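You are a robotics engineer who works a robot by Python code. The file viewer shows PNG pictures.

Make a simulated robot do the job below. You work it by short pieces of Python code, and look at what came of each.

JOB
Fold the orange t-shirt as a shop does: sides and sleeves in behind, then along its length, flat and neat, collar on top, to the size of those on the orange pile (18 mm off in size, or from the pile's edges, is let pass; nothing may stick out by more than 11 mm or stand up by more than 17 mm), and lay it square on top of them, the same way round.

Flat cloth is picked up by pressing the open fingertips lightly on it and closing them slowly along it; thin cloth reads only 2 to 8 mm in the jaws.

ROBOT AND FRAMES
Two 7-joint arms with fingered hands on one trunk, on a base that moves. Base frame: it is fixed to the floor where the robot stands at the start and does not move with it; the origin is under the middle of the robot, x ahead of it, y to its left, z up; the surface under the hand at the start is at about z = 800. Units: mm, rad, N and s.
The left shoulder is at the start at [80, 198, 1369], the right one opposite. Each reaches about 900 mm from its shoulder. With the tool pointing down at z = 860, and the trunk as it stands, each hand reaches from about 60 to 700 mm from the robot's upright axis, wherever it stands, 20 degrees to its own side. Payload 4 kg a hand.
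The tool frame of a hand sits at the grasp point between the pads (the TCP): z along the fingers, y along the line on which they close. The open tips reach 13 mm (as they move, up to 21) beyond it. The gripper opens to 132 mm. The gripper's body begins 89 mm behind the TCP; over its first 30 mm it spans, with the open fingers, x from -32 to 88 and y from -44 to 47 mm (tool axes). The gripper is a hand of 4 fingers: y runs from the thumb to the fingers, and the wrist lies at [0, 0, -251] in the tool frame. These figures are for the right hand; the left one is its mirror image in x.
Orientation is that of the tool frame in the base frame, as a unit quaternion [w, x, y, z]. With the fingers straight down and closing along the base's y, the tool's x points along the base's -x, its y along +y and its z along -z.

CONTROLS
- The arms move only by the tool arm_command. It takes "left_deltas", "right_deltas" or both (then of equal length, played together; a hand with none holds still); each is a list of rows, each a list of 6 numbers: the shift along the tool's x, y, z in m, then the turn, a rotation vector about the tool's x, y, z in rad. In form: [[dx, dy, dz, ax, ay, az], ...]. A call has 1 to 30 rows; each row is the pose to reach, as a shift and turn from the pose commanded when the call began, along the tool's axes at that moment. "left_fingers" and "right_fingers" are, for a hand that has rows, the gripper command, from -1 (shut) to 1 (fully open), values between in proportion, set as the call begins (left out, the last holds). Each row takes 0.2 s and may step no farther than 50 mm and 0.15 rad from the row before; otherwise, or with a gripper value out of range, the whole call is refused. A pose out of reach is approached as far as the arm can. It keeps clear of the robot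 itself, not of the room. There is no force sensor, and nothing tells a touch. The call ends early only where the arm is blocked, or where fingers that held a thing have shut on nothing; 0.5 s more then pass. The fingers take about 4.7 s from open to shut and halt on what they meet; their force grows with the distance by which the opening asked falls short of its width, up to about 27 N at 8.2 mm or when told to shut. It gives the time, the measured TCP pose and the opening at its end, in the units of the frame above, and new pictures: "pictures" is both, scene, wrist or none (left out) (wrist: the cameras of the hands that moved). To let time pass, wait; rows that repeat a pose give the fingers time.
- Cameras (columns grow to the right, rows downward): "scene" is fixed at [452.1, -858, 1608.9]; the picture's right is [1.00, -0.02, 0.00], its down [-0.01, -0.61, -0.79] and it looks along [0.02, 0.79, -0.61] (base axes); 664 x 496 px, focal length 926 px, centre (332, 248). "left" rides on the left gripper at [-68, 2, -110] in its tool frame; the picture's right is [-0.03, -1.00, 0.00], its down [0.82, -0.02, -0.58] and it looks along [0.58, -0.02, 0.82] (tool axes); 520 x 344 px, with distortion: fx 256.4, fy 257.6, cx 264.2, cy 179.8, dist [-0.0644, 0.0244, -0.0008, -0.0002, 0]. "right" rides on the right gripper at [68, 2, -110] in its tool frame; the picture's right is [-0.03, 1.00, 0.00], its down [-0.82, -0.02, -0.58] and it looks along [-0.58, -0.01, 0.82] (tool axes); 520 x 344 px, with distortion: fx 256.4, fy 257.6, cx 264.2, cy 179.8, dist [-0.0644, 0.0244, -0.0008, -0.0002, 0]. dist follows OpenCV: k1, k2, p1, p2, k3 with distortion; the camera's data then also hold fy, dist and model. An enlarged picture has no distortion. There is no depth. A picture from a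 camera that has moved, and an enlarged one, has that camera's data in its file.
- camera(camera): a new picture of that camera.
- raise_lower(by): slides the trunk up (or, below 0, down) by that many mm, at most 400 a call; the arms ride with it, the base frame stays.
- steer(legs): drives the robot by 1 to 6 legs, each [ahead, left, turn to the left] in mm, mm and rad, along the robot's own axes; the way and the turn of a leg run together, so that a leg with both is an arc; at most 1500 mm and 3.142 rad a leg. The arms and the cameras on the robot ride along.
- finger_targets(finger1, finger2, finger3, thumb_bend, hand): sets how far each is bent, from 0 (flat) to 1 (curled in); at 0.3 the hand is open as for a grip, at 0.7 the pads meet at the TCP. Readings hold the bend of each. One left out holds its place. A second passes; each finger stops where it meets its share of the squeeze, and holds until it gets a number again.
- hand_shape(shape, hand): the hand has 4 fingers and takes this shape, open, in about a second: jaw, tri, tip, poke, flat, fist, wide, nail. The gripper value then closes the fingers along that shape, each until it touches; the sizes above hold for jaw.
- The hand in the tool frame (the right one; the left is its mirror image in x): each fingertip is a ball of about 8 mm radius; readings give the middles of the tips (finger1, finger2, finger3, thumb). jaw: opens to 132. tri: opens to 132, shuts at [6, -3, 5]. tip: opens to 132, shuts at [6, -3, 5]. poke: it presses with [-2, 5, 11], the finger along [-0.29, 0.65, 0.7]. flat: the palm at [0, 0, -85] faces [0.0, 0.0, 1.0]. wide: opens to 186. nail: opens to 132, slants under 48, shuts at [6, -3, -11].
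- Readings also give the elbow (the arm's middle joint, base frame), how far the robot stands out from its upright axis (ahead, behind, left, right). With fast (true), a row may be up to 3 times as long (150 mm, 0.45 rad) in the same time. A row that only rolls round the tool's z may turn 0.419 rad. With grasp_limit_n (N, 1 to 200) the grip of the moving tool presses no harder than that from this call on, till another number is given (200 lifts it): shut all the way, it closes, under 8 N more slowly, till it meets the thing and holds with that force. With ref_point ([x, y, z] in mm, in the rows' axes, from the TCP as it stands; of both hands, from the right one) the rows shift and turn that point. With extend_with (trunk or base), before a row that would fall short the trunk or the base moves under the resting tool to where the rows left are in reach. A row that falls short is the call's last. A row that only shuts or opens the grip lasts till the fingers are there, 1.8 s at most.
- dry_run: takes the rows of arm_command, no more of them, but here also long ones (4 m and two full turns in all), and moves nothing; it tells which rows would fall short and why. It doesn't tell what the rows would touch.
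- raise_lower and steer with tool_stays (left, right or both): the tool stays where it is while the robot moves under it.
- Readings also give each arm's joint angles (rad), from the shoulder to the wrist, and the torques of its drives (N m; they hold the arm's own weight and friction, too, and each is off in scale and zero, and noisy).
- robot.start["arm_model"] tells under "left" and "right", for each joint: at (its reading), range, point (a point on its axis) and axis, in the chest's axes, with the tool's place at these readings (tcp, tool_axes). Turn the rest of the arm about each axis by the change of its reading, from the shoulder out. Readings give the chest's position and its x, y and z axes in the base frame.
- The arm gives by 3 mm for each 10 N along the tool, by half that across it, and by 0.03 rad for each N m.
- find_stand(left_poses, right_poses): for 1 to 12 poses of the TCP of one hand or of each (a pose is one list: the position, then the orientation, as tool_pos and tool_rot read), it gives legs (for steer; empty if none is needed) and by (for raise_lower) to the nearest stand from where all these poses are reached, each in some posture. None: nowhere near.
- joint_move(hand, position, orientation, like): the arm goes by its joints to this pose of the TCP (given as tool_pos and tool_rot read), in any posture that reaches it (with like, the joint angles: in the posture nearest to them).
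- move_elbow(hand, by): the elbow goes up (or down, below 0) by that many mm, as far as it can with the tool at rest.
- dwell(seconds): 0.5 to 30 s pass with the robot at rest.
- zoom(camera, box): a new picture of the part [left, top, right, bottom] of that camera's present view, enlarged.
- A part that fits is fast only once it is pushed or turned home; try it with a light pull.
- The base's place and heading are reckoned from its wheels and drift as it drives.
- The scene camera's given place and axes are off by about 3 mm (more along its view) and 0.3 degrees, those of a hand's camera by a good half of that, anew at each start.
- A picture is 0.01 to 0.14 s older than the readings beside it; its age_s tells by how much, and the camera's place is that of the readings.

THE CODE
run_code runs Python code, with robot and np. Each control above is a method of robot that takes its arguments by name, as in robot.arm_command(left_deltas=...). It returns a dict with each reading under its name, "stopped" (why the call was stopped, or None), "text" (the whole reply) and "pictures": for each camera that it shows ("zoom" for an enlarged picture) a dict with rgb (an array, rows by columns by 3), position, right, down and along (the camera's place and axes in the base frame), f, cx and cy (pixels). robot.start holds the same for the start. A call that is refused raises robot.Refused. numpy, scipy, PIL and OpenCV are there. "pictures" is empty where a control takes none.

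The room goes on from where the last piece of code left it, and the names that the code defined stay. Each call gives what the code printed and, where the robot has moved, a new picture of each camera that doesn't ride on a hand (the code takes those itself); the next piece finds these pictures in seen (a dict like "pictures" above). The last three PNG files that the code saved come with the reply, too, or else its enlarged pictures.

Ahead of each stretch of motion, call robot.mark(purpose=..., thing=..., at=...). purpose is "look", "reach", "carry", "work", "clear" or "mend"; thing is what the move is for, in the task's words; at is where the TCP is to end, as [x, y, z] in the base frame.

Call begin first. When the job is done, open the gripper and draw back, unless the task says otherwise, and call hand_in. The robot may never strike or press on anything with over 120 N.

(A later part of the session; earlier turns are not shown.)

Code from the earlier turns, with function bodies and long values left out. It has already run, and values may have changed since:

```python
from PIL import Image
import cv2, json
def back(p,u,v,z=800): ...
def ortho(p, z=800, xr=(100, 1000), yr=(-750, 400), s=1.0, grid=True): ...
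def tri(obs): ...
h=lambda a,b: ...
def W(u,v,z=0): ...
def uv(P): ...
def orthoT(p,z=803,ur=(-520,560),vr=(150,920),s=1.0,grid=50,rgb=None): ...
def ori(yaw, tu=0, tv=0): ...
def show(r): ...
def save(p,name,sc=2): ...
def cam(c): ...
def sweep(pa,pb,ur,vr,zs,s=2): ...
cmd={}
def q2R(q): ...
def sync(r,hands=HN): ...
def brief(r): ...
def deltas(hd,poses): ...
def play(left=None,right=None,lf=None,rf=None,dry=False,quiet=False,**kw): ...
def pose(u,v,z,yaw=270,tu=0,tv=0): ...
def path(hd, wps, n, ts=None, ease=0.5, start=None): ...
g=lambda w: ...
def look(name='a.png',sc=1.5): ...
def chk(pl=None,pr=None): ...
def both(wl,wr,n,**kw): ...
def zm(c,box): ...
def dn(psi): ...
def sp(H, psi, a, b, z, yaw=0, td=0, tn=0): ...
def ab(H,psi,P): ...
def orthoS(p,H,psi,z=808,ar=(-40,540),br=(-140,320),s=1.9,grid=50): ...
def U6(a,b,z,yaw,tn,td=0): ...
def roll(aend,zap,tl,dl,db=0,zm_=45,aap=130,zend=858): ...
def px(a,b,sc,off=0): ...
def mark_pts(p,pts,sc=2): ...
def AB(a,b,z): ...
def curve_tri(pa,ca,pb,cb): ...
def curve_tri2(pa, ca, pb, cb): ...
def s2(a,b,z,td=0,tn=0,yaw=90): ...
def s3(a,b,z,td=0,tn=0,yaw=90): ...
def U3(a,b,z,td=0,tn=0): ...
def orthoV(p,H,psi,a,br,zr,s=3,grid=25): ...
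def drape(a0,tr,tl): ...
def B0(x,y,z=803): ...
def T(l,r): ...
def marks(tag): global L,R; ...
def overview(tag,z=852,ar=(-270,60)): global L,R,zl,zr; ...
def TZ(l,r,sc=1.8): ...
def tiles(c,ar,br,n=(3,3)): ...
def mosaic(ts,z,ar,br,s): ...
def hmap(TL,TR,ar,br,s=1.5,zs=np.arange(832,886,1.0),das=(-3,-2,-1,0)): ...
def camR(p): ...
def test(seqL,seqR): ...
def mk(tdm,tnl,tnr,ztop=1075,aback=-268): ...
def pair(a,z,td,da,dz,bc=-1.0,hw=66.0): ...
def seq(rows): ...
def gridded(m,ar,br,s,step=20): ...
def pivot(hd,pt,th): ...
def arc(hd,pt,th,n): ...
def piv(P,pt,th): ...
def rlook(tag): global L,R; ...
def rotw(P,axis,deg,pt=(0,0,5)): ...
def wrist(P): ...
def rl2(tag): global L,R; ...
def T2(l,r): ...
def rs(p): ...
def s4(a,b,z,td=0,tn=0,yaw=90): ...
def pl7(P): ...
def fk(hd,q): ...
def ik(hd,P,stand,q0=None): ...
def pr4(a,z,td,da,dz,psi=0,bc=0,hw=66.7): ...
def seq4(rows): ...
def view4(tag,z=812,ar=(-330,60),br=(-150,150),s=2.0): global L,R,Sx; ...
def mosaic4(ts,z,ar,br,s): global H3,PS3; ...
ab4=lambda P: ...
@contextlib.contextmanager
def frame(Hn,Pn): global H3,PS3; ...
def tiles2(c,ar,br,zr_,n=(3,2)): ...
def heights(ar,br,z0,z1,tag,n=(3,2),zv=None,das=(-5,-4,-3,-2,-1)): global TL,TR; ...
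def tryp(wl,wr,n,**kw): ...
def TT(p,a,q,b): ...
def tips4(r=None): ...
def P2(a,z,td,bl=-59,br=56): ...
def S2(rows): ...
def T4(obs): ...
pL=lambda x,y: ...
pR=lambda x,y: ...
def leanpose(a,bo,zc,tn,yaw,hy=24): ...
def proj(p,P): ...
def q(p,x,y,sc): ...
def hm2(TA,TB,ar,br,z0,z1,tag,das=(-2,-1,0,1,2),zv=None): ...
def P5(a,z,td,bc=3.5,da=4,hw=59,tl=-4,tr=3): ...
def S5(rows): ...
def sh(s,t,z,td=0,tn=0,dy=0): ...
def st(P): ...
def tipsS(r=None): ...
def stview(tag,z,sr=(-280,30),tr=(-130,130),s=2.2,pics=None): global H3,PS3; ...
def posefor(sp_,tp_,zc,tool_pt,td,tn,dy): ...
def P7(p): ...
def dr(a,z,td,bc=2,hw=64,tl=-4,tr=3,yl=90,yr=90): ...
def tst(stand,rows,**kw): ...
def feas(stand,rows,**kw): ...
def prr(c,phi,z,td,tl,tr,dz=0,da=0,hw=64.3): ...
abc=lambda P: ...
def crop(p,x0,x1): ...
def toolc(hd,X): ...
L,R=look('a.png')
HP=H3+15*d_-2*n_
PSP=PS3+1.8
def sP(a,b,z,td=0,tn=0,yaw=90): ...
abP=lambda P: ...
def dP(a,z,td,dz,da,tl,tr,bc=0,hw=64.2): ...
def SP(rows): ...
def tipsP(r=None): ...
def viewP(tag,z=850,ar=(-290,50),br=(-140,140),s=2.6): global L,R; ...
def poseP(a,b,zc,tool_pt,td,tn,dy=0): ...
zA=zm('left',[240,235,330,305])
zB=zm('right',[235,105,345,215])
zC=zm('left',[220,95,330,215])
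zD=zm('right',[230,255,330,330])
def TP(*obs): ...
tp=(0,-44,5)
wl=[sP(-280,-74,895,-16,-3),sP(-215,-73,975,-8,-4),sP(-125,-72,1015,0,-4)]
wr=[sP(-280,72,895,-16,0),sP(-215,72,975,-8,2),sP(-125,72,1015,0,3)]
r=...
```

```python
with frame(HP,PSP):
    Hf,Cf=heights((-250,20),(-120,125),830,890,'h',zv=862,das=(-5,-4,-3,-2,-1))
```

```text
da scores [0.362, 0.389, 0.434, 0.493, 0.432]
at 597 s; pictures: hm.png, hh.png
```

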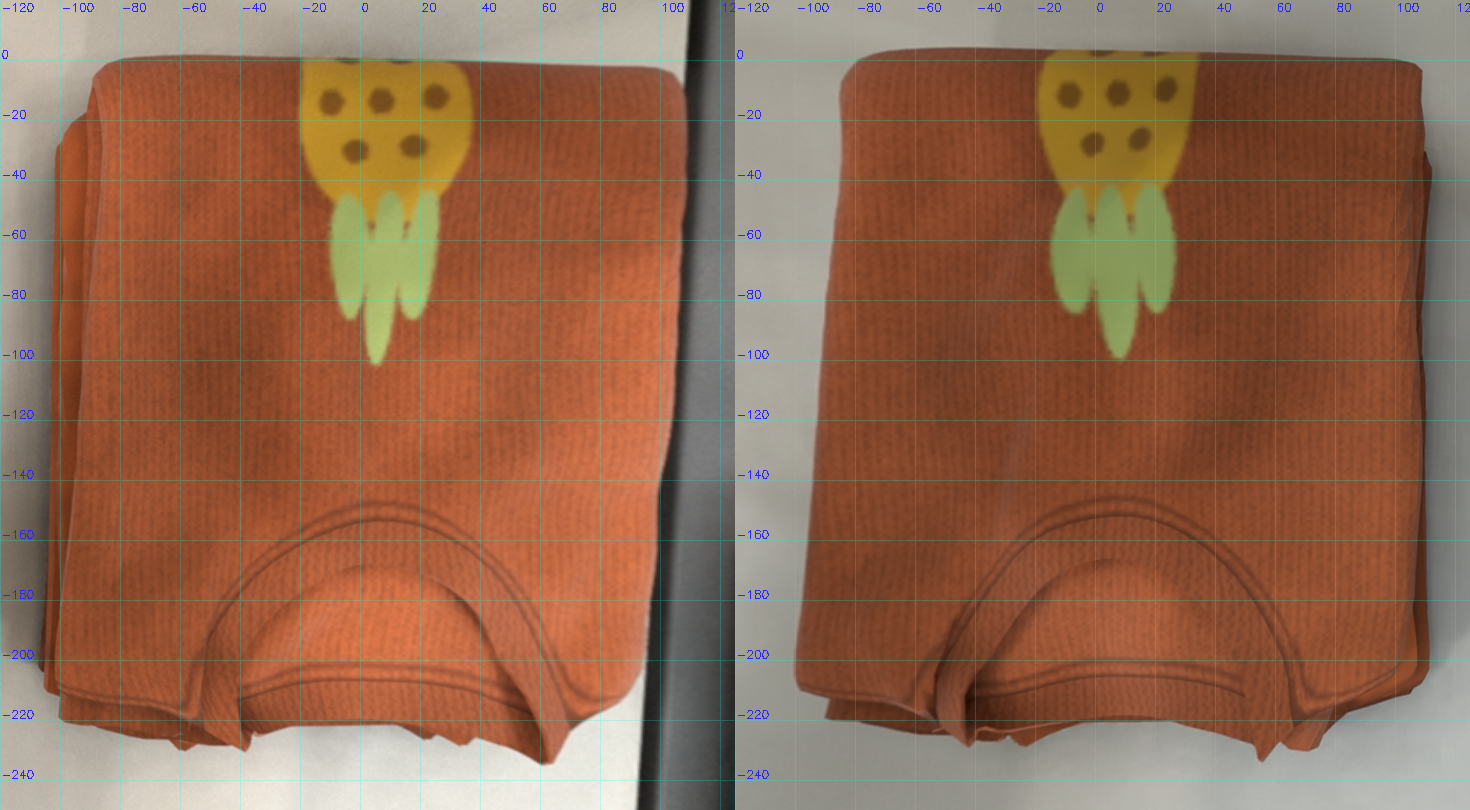

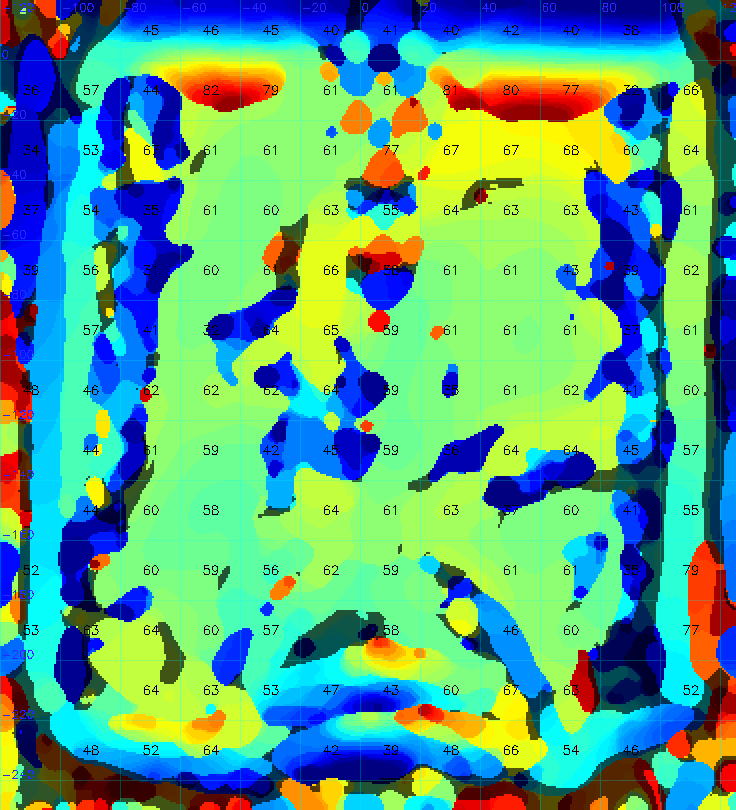

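```python
zA=zm('left',[145,25,215,115]); zB=zm('right',[305,140,375,210]); zC=zm('left',[160,135,230,205]); zD=zm('right',[315,25,385,105])
Image.fromarray(np.vstack([np.hstack([zA['rgb'],zB['rgb']]),np.hstack([zC['rgb'],zD['rgb']])])).resize((1560,1041),Image.LANCZOS).save('a.png')
print(abP(L['position']),abP(R['position']))
```

```text
[-128.5 -146.8 1119.1] [-126.7  148.8 1121.2]
at 597 s; pictures: a.png
```

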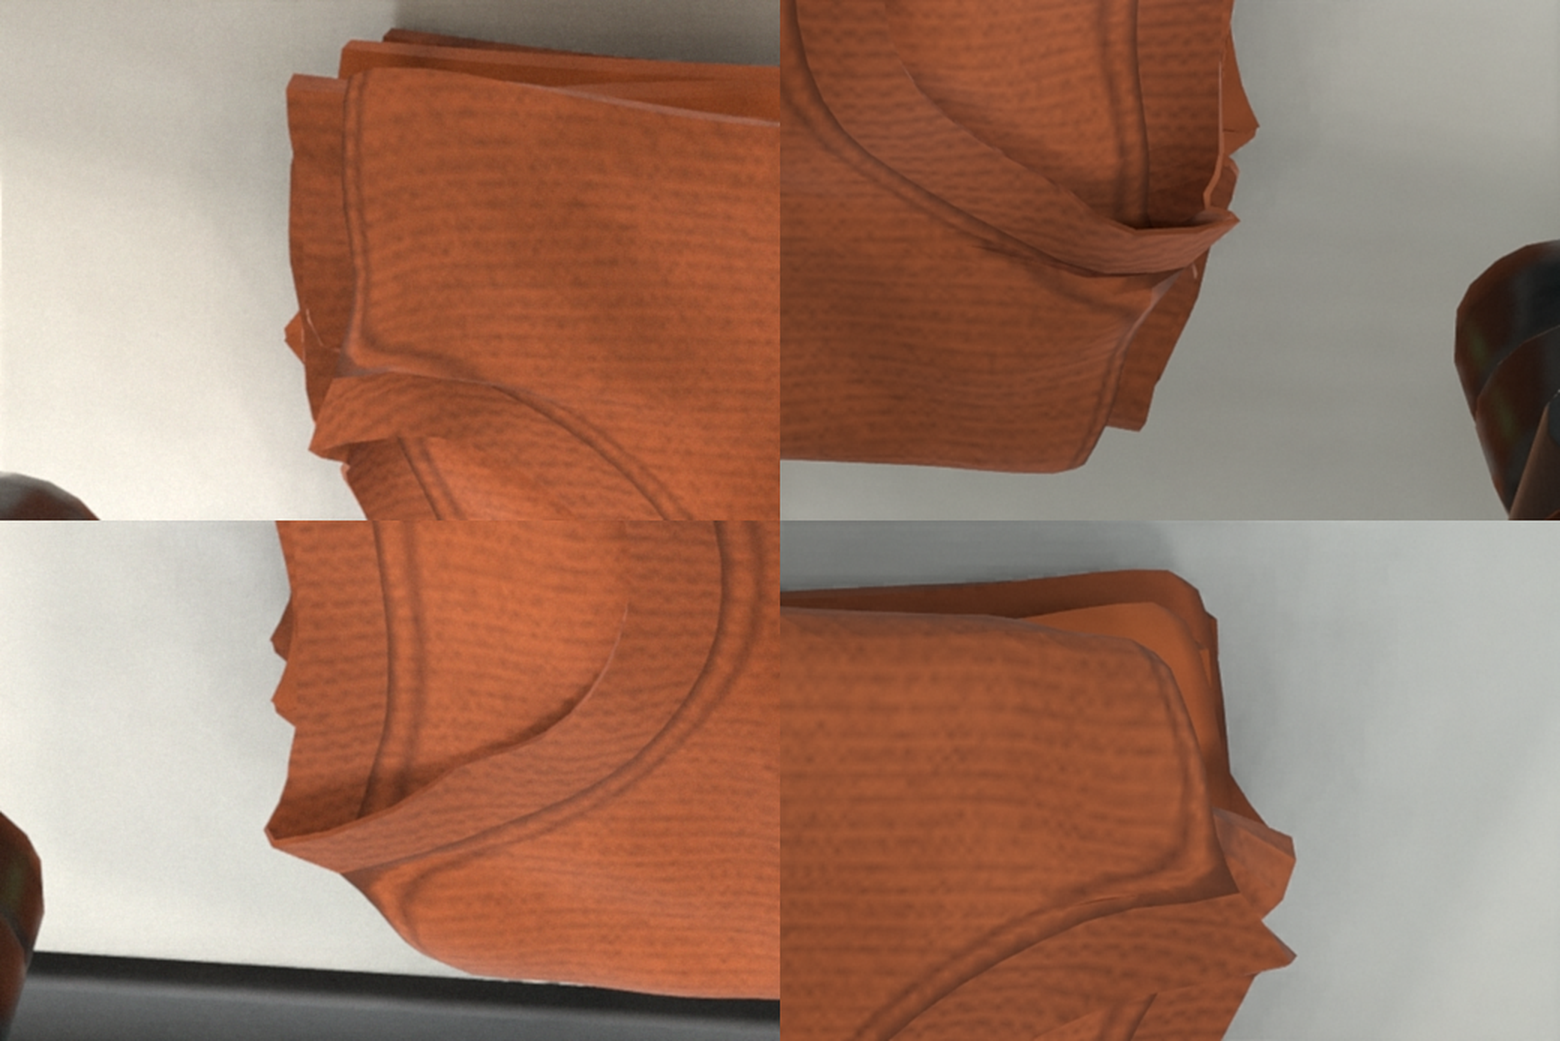

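```python
print('L hem corner',TP((zA,288,85,1.5),(zB,1145-780,429,1.5)))
print('L shoulder',TP((zA,352,72,1.5),(zB,1082-780,466,1.5)))
print('L neck pt',TP((zA,310,449,1.5),(zB,1239-780,221,1.5)))
print('L neck root',TP((zA,345,355,1.5),(zB,1165-780,288,1.5)))
print('pile L neck',TP((zA,286,338,1.5),(zB,1258-780,127,1.5)))
print('R neck pt',TP((zC,266,830-520,1.5),(zD,1295-780,957-520,1.5)))
print('R neck root',TP((zC,342,872-520,1.5),(zD,1238-780,893-520,1.5)))
print('R hem corner',TP((zC,274,702-520,1.5),(zD,1295-780,858-520,1.5)),TP((zC,272,645-520,1.5),(zD,1295-780,858-520,1.5)))
for z_ in (845.,852.,858.): print(z_,'R shoulder',abP(back(zD,*px(1160-780,655-520,1.5),z_)),'R hem',abP(back(zD,*px(1295-780,850-520,1.5),z_)))
print('pile R shoulder',abP(back(zD,*px(1170-780,608-520,1.5),833.)),'low',abP(back(zD,*px(1172-780,572-520,1.5),815.)),'pile L hem corner',abP(back(zA,*px(343,43,1.5),828.)),abP(back(zA,*px(386,31,1.5),808.)))
zE=zm('left',[335,25,405,95]); zF=zm('right',[130,25,200,95]); zG=zm('left',[310,160,380,215]); zH=zm('right',[150,160,220,215])
Image.fromarray(np.vstack([np.hstack([zE['rgb'],zH['rgb']]),np.hstack([zG['rgb'],zF['rgb']])])).resize((1560,1041),Image.LANCZOS).save('a.png')
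```

```text
L hem corner ([-223.2, -97.4, 853.6], [0.1, 0.1])
L shoulder ([-210.3, -100.7, 860.0], [0.2, 0.2])
L neck pt ([-228.2, -40.0, 865.5], [0.5, 0.5])
L neck root ([-219.3, -56.4, 862.5], [0.5, 0.5])
pile L neck ([-243.2, -46.9, 826.9], [0.5, 0.5])
R neck pt ([-232.4, 56.9, 866.6], [0.3, 0.3])
R neck root ([-221.4, 66.9, 865.5], [0.2, 0.2])
R hem corner ([-243.8, 60.0, 824.9], [1.2, 1.2]) ([-247.9, 56.1, 811.8], [2.3, 2.3])
845.0 R shoulder [-209.    97.1  845. ] R hem [-236.8   67.2  845. ]
852.0 R shoulder [-206.9   98.4  852. ] R hem [-234.    69.2  852. ]
858.0 R shoulder [-205.1   99.5  858. ] R hem [-231.6   71.   858. ]
pile R shoulder [-212.9  101.6  833. ] low [-217.7  104.   815. ] pile L hem corner [-220.9  -99.6  828. ] [-218.7  -98.5  808. ]
at 597 s; pictures: a.png
```

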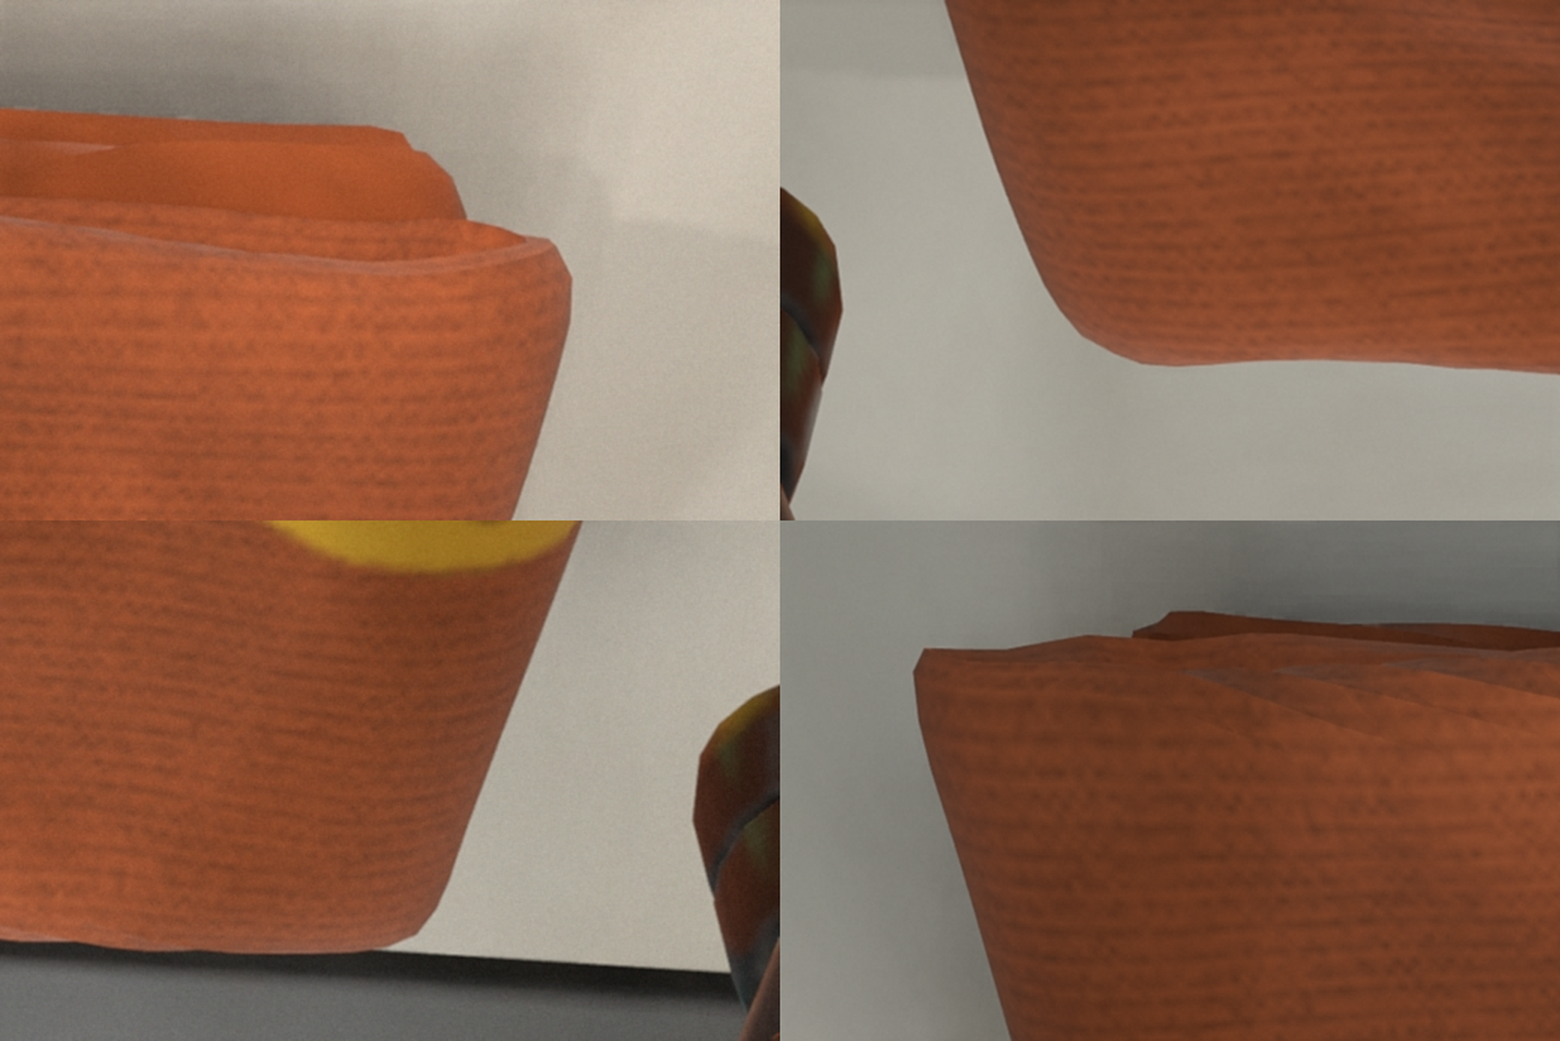

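```python
tp=(0,-74,5)
wl=[poseP(-150,-71,935,tp,-7,-3),poseP(-176,-70,880,tp,-10,-1),poseP(-177,-70,861,tp,-10,0)]
wr=[poseP(-150,70,935,tp,-7,2),poseP(-176,69,880,tp,-10,1),poseP(-177,69,860.5,tp,-10,1)]
robot.mark(purpose='work',thing='orange t-shirt: draw its top half over the hem',at=poseP(-189,69,860.5,tp,-10,1)[0].round().tolist())
pl_=path('left',wl,13,ts=[5,9.5,13],ease=.5); pr_=path('right',wr,13,ts=[5,9.5,13],ease=.5)
pl_+=path('left',[poseP(-189,-70,861,tp,-10,0)],4,start=pl_[-1],ease=.3); pr_+=path('right',[poseP(-189,69,860.5,tp,-10,1)],4,start=pr_[-1],ease=.3)
ok,t=chk(pl_,pr_); print(ok,t)
if ok:
    r=play(pl_,pr_); tipsP(); viewP('a',z=856,ar=(-270,-100))
    zl=zm('left',[290,60,440,260]); zr=zm('right',[100,60,250,260])
    Image.fromarray(np.hstack([zl['rgb'],zr['rgb']])).resize((1872,625),Image.LANCZOS).save('c.png')
```

```text
True 
t 600.7 stopped None chest [12.1, -33.7, 1328.5]
left uvz [-175.6  337.6  852.6] err [-0.9 -0.7 -0.5] rot [-0.003  0.008 -0.005] w 132.0 tips [[-18.1, 74.1, 6.0], [17.7, 74.4, 6.9], [17.3, -74.1, 4.6], [-17.6, -74.3, 4.6]] 
   q [-0.796, -0.572, 1.079, 1.319, 2.18, 2.217, 0.424] tq [0.59, 6.2, 11.21, 6.16, -0.03, 0.02, -0.07]
right uvz [-314.8  346.4  852. ] err [-1.4 -0.4 -0.6] rot [-0.004  0.002  0.   ] w 130.8 tips [[17.7, 73.6, 4.8], [-18.4, 73.7, 5.1], [-17.7, -73.8, 5.6], [19.7, -74.7, 5.6]] 
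   q [-0.117, -0.75, 1.178, 1.363, 2.56, 1.993, -0.99] tq [-0.11, 3.87, 11.04, 7.23, -0.05, -0.1, -0.04]
left a,b,z [[-335.2, -87.7, 833.7], [-335.6, -52.0, 832.5], [-189.8, -51.4, 861.0], [-189.4, -86.3, 861.3]] errz -0.5
right a,b,z [[-334.8, 87.8, 833.8], [-334.9, 51.7, 834.2], [-189.7, 52.6, 860.0], [-188.7, 90.0, 859.4]] errz -0.6
at 601 s; pictures: scene, a.png, ao.png, c.png
```

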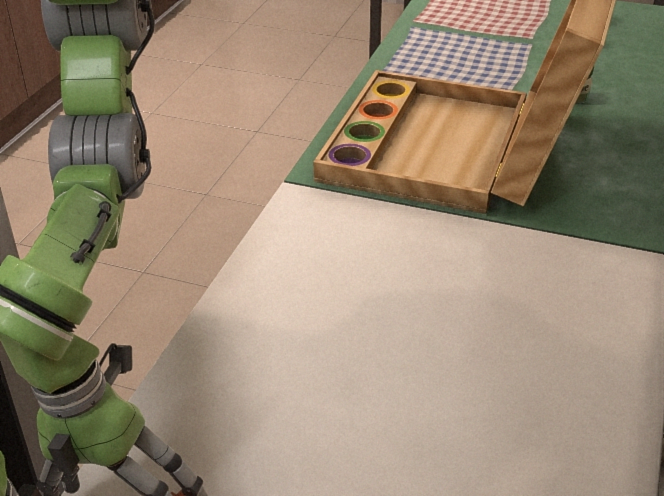

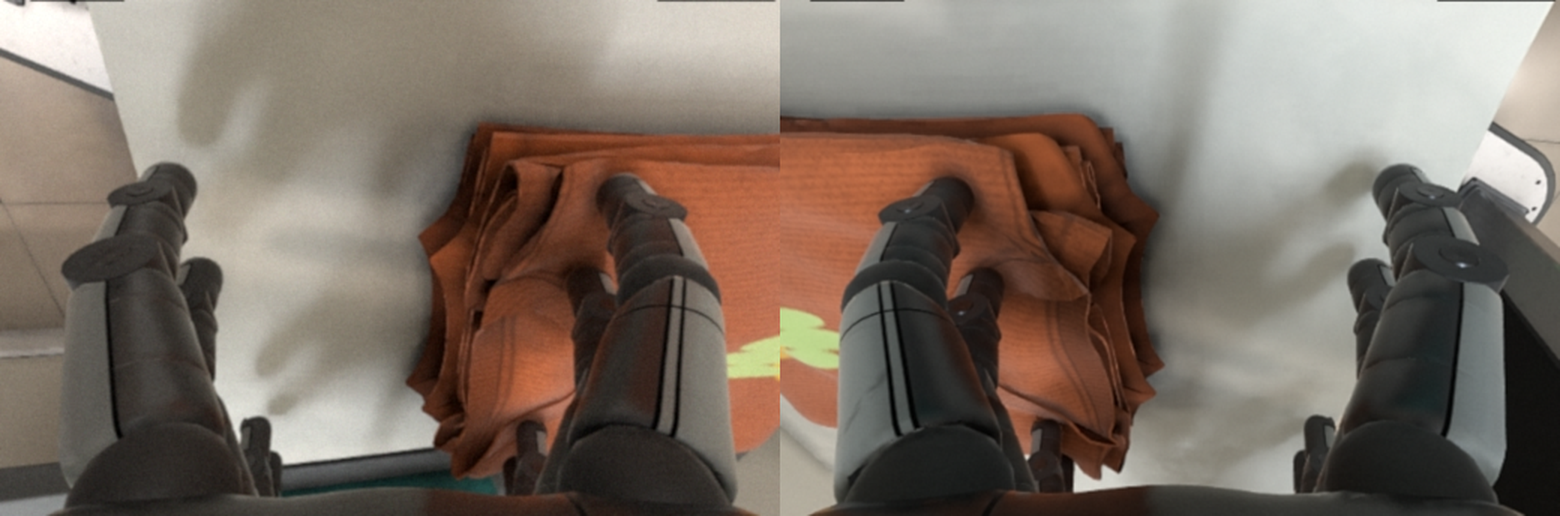

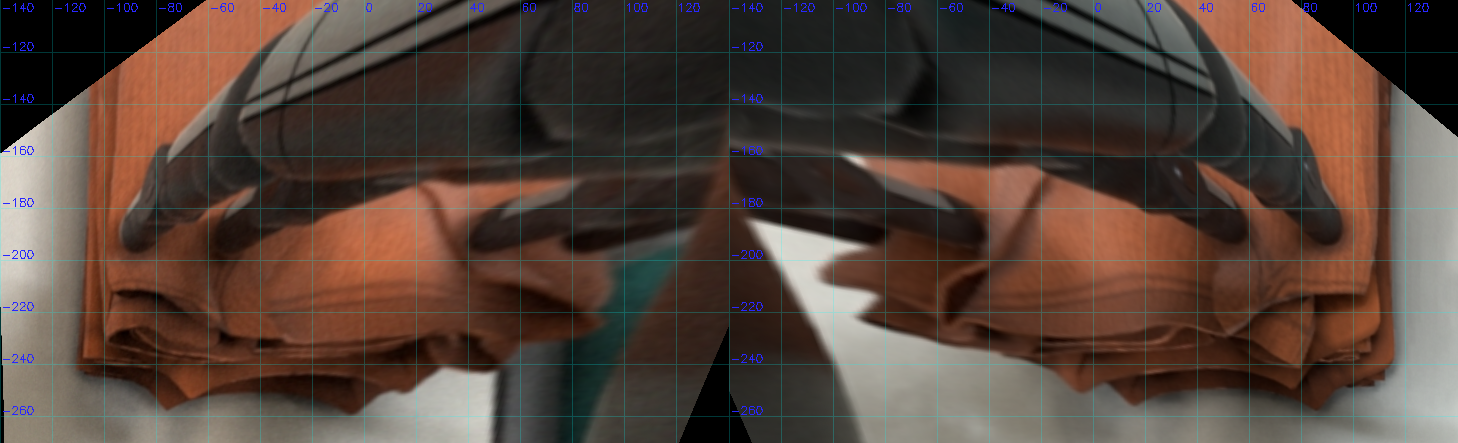

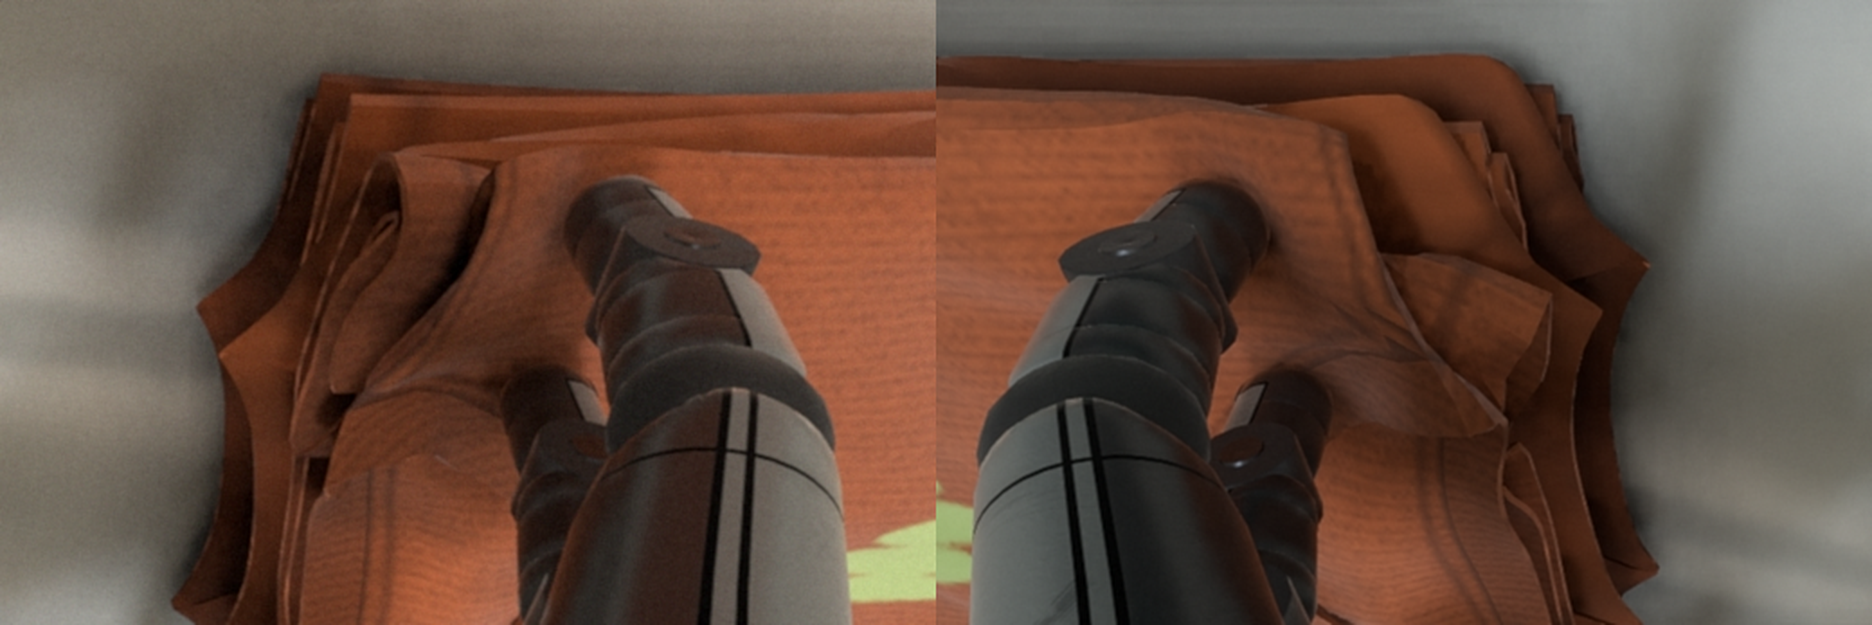

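```python
zB=zm('right',[185,270,260,325]); zC=zm('left',[265,265,340,325])
Image.fromarray(np.vstack([np.hstack([zl['rgb'],zB['rgb']]),np.hstack([zC['rgb'],zr['rgb']])])).resize((1560,1041),Image.LANCZOS).save('a.png')
print(abP(L['position']),abP(R['position']))
```

```text
[-284.3 -137.3  959.8] [-283.4  142.1  958.5]
at 601 s; pictures: a.png
```

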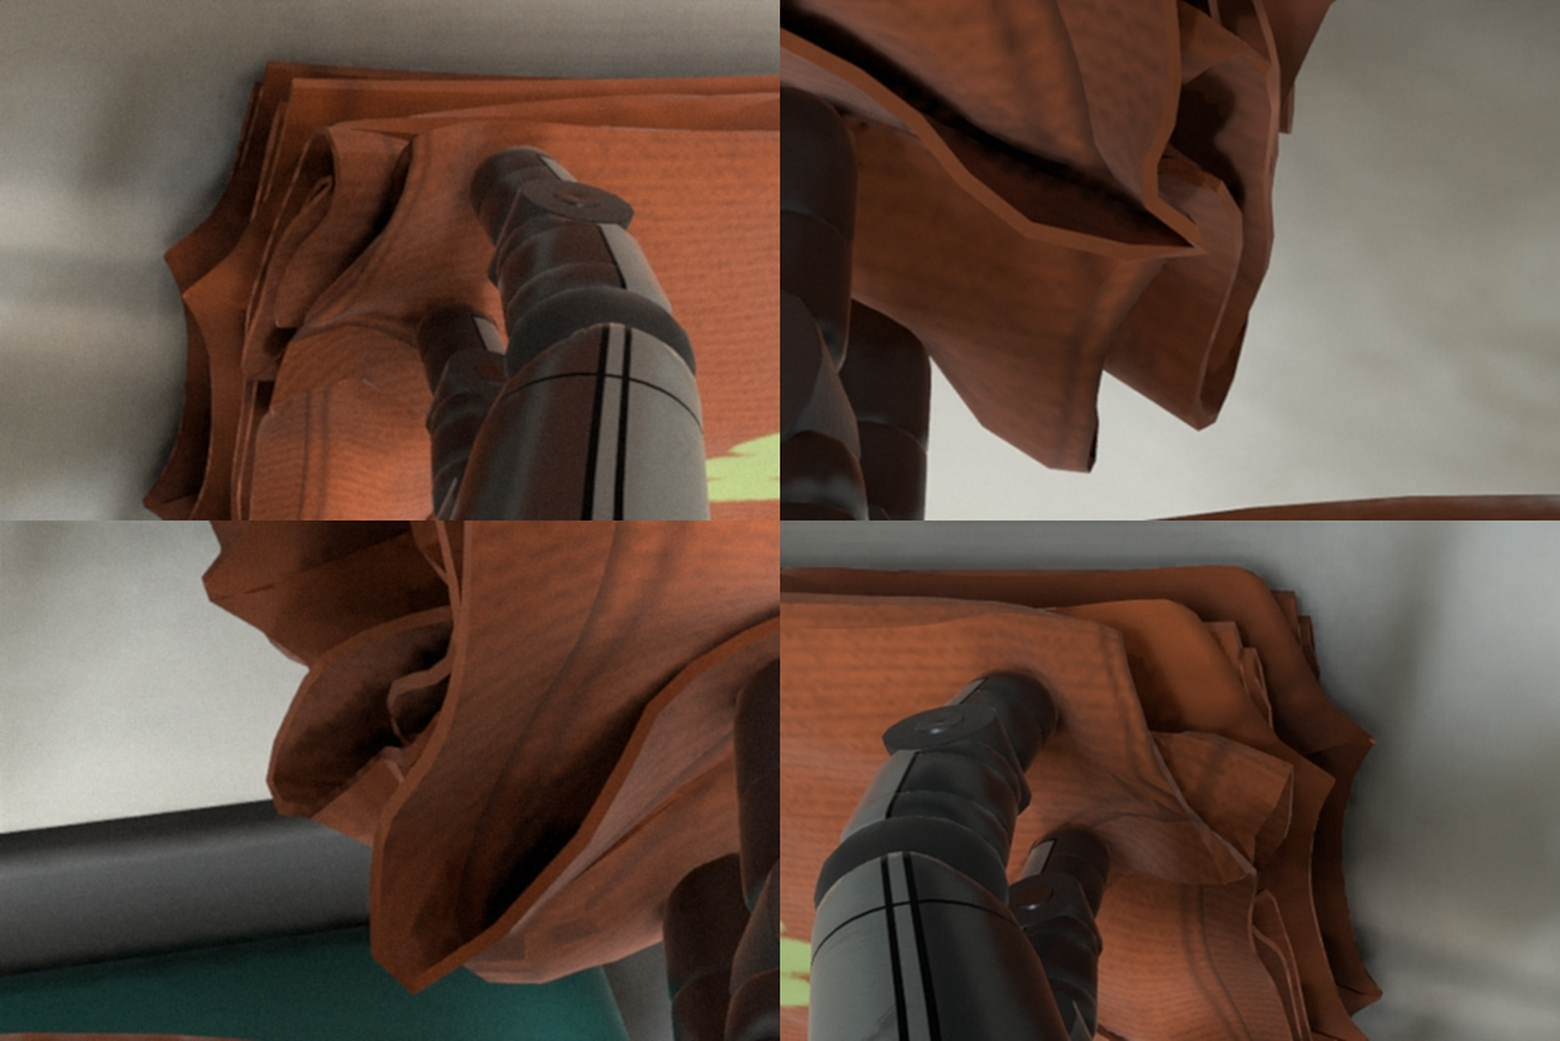

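```python
print('L shoulder',TP((zl,413,140,1.5),(zB,1089-780,470,1.5)))
print('L hem',TP((zl,332,131,1.5),(zB,1200-780,428,1.5)))
print('L neck',TP((zl,270,414,1.5),(zB,1205-780,250,1.5)))
print('R neck',TP((zC,414,990-520,1.5),(zr,1255-780,872-520,1.5)))
print('R hem',TP((zC,272,800-520,1.5),(zr,1293-780,763-520,1.5)))
print('pile R neck',TP((zC,204,582-520,1.5),(zr,1334-780,780-520,1.5)), 'pile L neck',abP(back(zl,*px(183,295,1.5),827.)))
print('R shoulder',abP(back(zr,*px(1120-780,630-520,1.5),855.)),abP(back(zr,*px(1120-780,630-520,1.5),860.)))
```

```text
L shoulder ([-212.2, -97.1, 858.8], [1.3, 1.3])
L hem ([-223.3, -96.8, 852.6], [2.7, 2.7])
L neck ([-233.1, -39.0, 865.0], [0.9, 0.9])
R neck ([-233.7, 61.7, 869.1], [2.0, 2.0])
R hem ([-237.3, 72.6, 844.3], [0.4, 0.4])
pile R neck ([-241.0, 58.3, 827.6], [0.9, 0.9]) pile L neck [-244.3  -46.5  827. ]
R shoulder [-212.5  104.1  855. ] [-215.9  105.9  860. ]
at 601 s; pictures: none, as the robot has not moved
```

```python
zl0,zr0=zl,zr
r=both([poseP(-197.5,-70,859.5,tp,-10,0)],[poseP(-196,69,859.7,tp,-10,1)],3,ease=.3)
if r:
    tipsP(); L,R=look('c.png')
    zl=zm('left',[290,60,440,260]); zr=zm('right',[100,60,250,260]); zB=zm('right',[185,270,260,325]); zC=zm('left',[265,265,340,325])
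    Image.fromarray(np.vstack([np.hstack([zl['rgb'],zB['rgb']]),np.hstack([zC['rgb'],zr['rgb']])])).resize((1560,1041),Image.LANCZOS).save('a.png')
```

```text
t 601.9 stopped None chest [12.0, -33.7, 1328.5]
left uvz [-175.9  328.9  851.7] err [-0.7 -0.9  0.1] rot [-0.003  0.008 -0.005] w 132.0 tips [[-18.1, 74.1, 6.0], [17.7, 74.4, 6.9], [17.3, -74.1, 4.6], [-17.6, -74.3, 4.6]] 
   q [-0.82, -0.581, 1.075, 1.332, 2.175, 2.22, 0.445] tq [0.88, 5.81, 10.98, 6.29, -0.01, 0.01, -0.11]
right uvz [-315.   339.1  851.4] err [-1.2 -0.7 -0.4] rot [-0.004  0.002  0.   ] w 130.6 tips [[17.7, 73.6, 4.8], [-18.4, 73.7, 5.1], [-17.7, -73.8, 5.6], [19.7, -74.7, 5.6]] 
   q [-0.11, -0.777, 1.178, 1.388, 2.564, 1.99, -0.995] tq [-0.41, 3.55, 10.81, 7.03, -0.06, -0.07, -0.04]
left a,b,z [[-344.0, -88.0, 832.8], [-344.3, -52.2, 831.6], [-198.5, -51.7, 860.1], [-198.2, -86.6, 860.4]] errz 0.1
right a,b,z [[-342.0, 87.6, 833.2], [-342.2, 51.5, 833.6], [-196.9, 52.4, 859.4], [-196.0, 89.8, 858.8]] errz -0.4
at 602 s; pictures: scene, c.png, a.png
```

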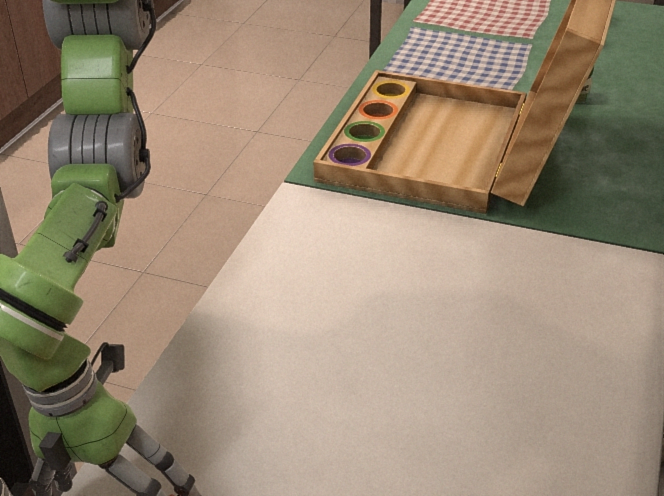

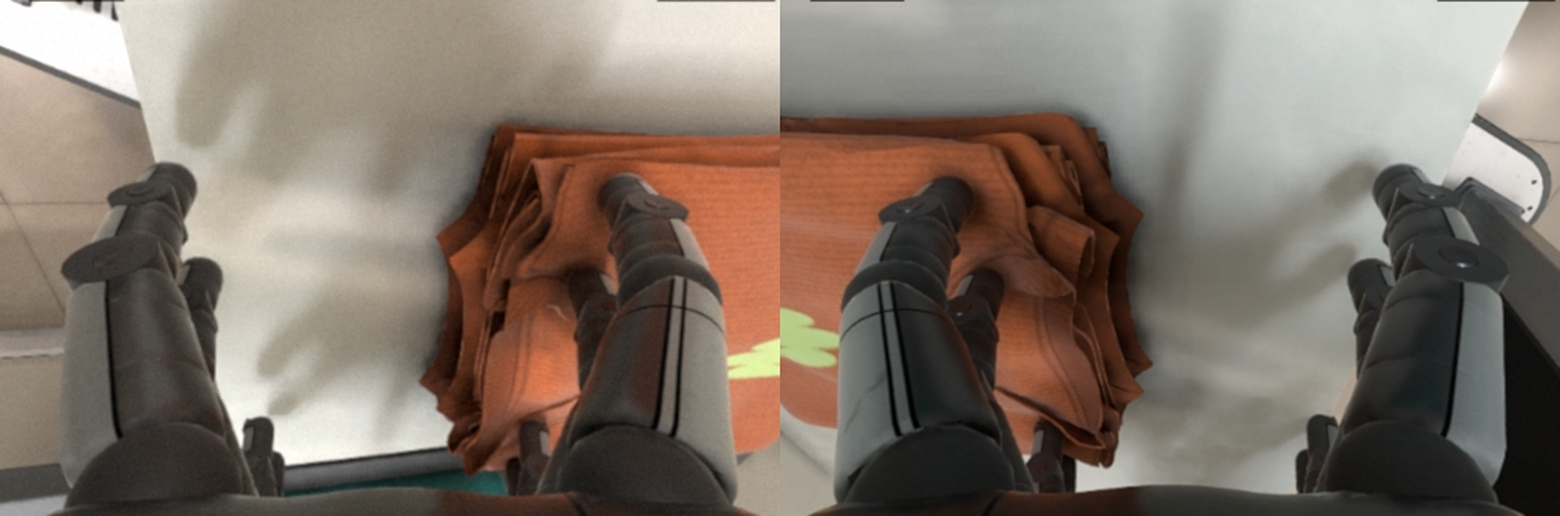

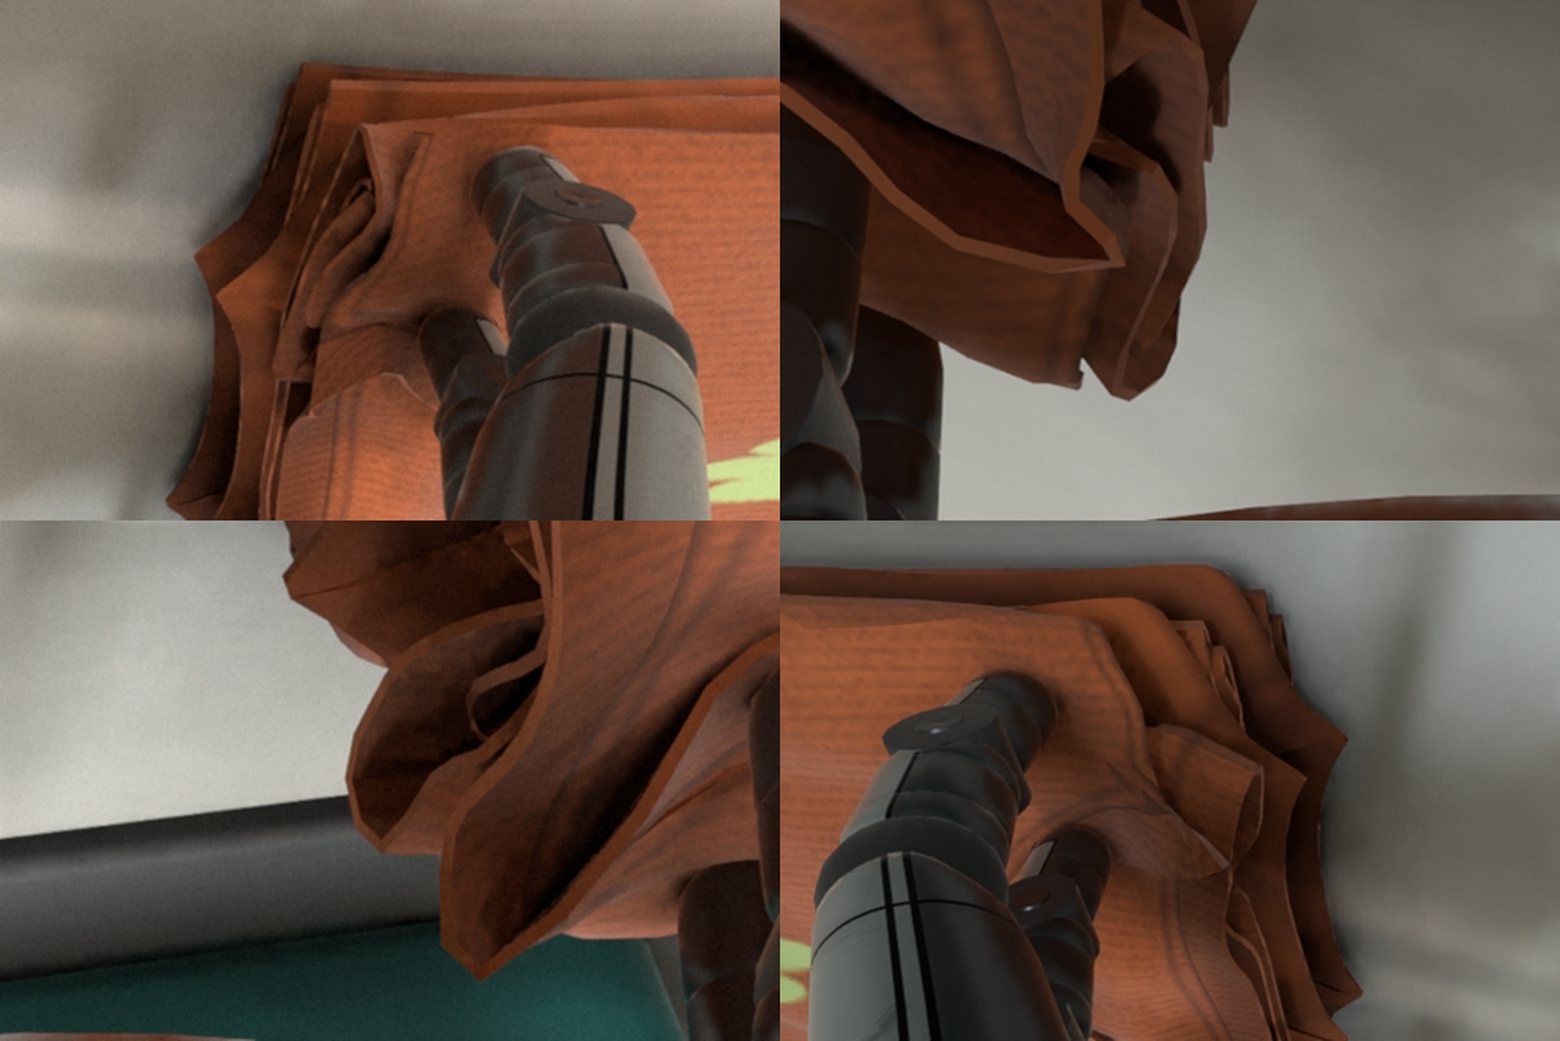

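```python
print('L shoulder',TP((zl,420,135,1.5),(zB,1078-780,388,1.5)))
print('L hem',TP((zl,361,126,1.5),(zB,1130-780,399,1.5)))
print('L neck',TP((zl,310,418,1.5),(zB,1124-780,263,1.5)))
print('R neck',TP((zC,482,978-520,1.5),(zr,1229-780,868-520,1.5)))
print('R hem',TP((zC,380,850-520,1.5),(zr,1262-780,765-520,1.5)),TP((zC,350,778-520,1.5),(zr,1262-780,765-520,1.5)))
print('pile R neck',TP((zC,284,580-520,1.5),(zr,1305-780,778-520,1.5)), 'pile L neck',abP(back(zl,*px(217,295,1.5),827.)))
print('R shoulder',abP(back(zr,*px(1100-780,625-520,1.5),852.)),abP(back(zr,*px(1100-780,625-520,1.5),857.)))
def rowshift(a,b,box):
    x0,y0,x1,y1=box; A=cv2.cvtColor(a['rgb'],cv2.COLOR_RGB2GRAY); B=cv2.cvtColor(b['rgb'],cv2.COLOR_RGB2GRAY)
    m=cv2.matchTemplate(B,A[y0:y1,x0:x1],cv2.TM_CCOEFF_NORMED); j=np.unravel_index(m.argmax(),m.shape); return j[1]-x0,j[0]-y0,m.max()
print(abP(back(zl0,*px(707,470,1.5),861.)),abP(back(zl,*px(708,474,1.5),861.)))
za=zm('left',[440,190,520,270]); zb=zm('right',[0,185,80,265]); Image.fromarray(np.hstack([za['rgb'],zb['rgb']])).resize((1560,520),Image.LANCZOS).save('a.png')
```

```text
L shoulder ([-215.7, -95.7, 851.4], [1.0, 1.0])
L hem ([-223.8, -96.8, 849.7], [4.0, 4.0])
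L neck ([-233.7, -39.3, 866.5], [0.7, 0.7])
R neck ([-235.7, 61.6, 868.2], [1.7, 1.7])
R hem ([-237.9, 74.0, 848.9], [1.4, 1.4]) ([-237.5, 71.0, 843.3], [0.7, 0.7])
pile R neck ([-241.1, 58.5, 827.7], [1.0, 1.0]) pile L neck [-244.3  -46.5  827. ]
R shoulder [-214.2  103.7  852. ] [-217.8  105.5  857. ]
[-87.2   9.7 861. ] [-96.1  10.1 861. ]
at 602 s; pictures: a.png
```

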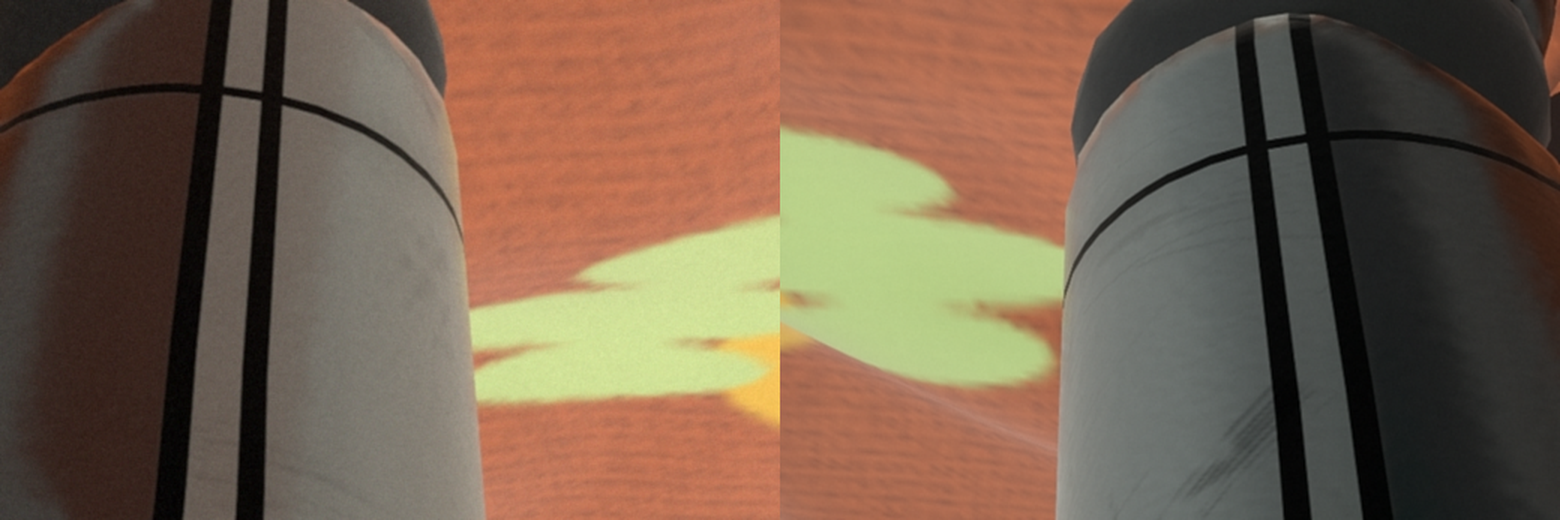

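```python
print('left leaf',TP((za,578,276,1.5),(zb,1055-780,358,1.5)))
for z_ in (860.,864.): print(z_,abP(back(za,*px(578,276,1.5),z_)),'right leaf',abP(back(zb,*px(953-780,193,1.5),z_)))
```

```text
left leaf ([-93.1, -3.1, 865.1], [0.9, 0.9])
860.0 [-84.4   3.  860. ] right leaf [-86.3  17.4 860. ]
864.0 [-92.9  -2.7 864. ] right leaf [-94.7  22.5 864. ]
at 602 s; pictures: none, as the robot has not moved
```

```python
wl=[(cmd['left'][0]+np.array([0,0,22.]),cmd['left'][1]),sP(-225,-72,955,-6,-3),sP(-125,-72,1015,0,-4)]
wr=[(cmd['right'][0]+np.array([0,0,22.]),cmd['right'][1]),sP(-225,72,955,-6,2),sP(-125,72,1015,0,3)]
robot.mark(purpose='clear',thing='folded orange t-shirt',at=wr[-1][0].round().tolist())
r=both(wl,wr,13,ts=[3,8,13],ease=.4)
if r:
    viewP('a',z=858,ar=(-270,40))
    with frame(HP,PSP):
        Hf,Cf=heights((-250,20),(-120,125),845,885,'h',zv=860,das=(-3,-2,-1))
    zl=zm('left',[135,10,395,210]); zr=zm('right',[130,10,390,210])
    Image.fromarray(np.hstack([zl['rgb'],zr['rgb']])).resize((1872,625),Image.LANCZOS).save('c.png')
```

```text
t 605.3 stopped None chest [13.3, -34.6, 1328.5]
left uvz [-165.4  474.3 1015.1] err [-1.  -1.4  0.1] rot [-0.002  0.003 -0.   ] w 132.0 tips [[-18.1, 74.1, 6.0], [17.7, 74.4, 6.9], [17.3, -74.1, 4.6], [-17.6, -74.3, 4.6]] 
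   q [-0.34, -0.328, 1.602, 0.787, 2.049, 2.691, -0.319] tq [0.06, 9.69, 12.82, 6.37, 0.01, -0.05, 0.0]
right uvz [-309.2  483.9 1015.6] err [-1.2 -0.5  0.6] rot [-0.003  0.003 -0.003] w 130.8 tips [[17.7, 73.6, 4.8], [-18.4, 73.7, 5.1], [-18.2, -73.6, 6.3], [19.7, -74.7, 5.6]] 
   q [-0.223, 0.026, 1.442, 0.511, 2.11, 2.63, -1.3] tq [0.07, 13.27, 13.7, 7.2, 0.07, -0.16, 0.04]
da scores [0.416, 0.483, 0.417]
at 605 s; pictures: scene, hm.png, hh.png, c.png
```

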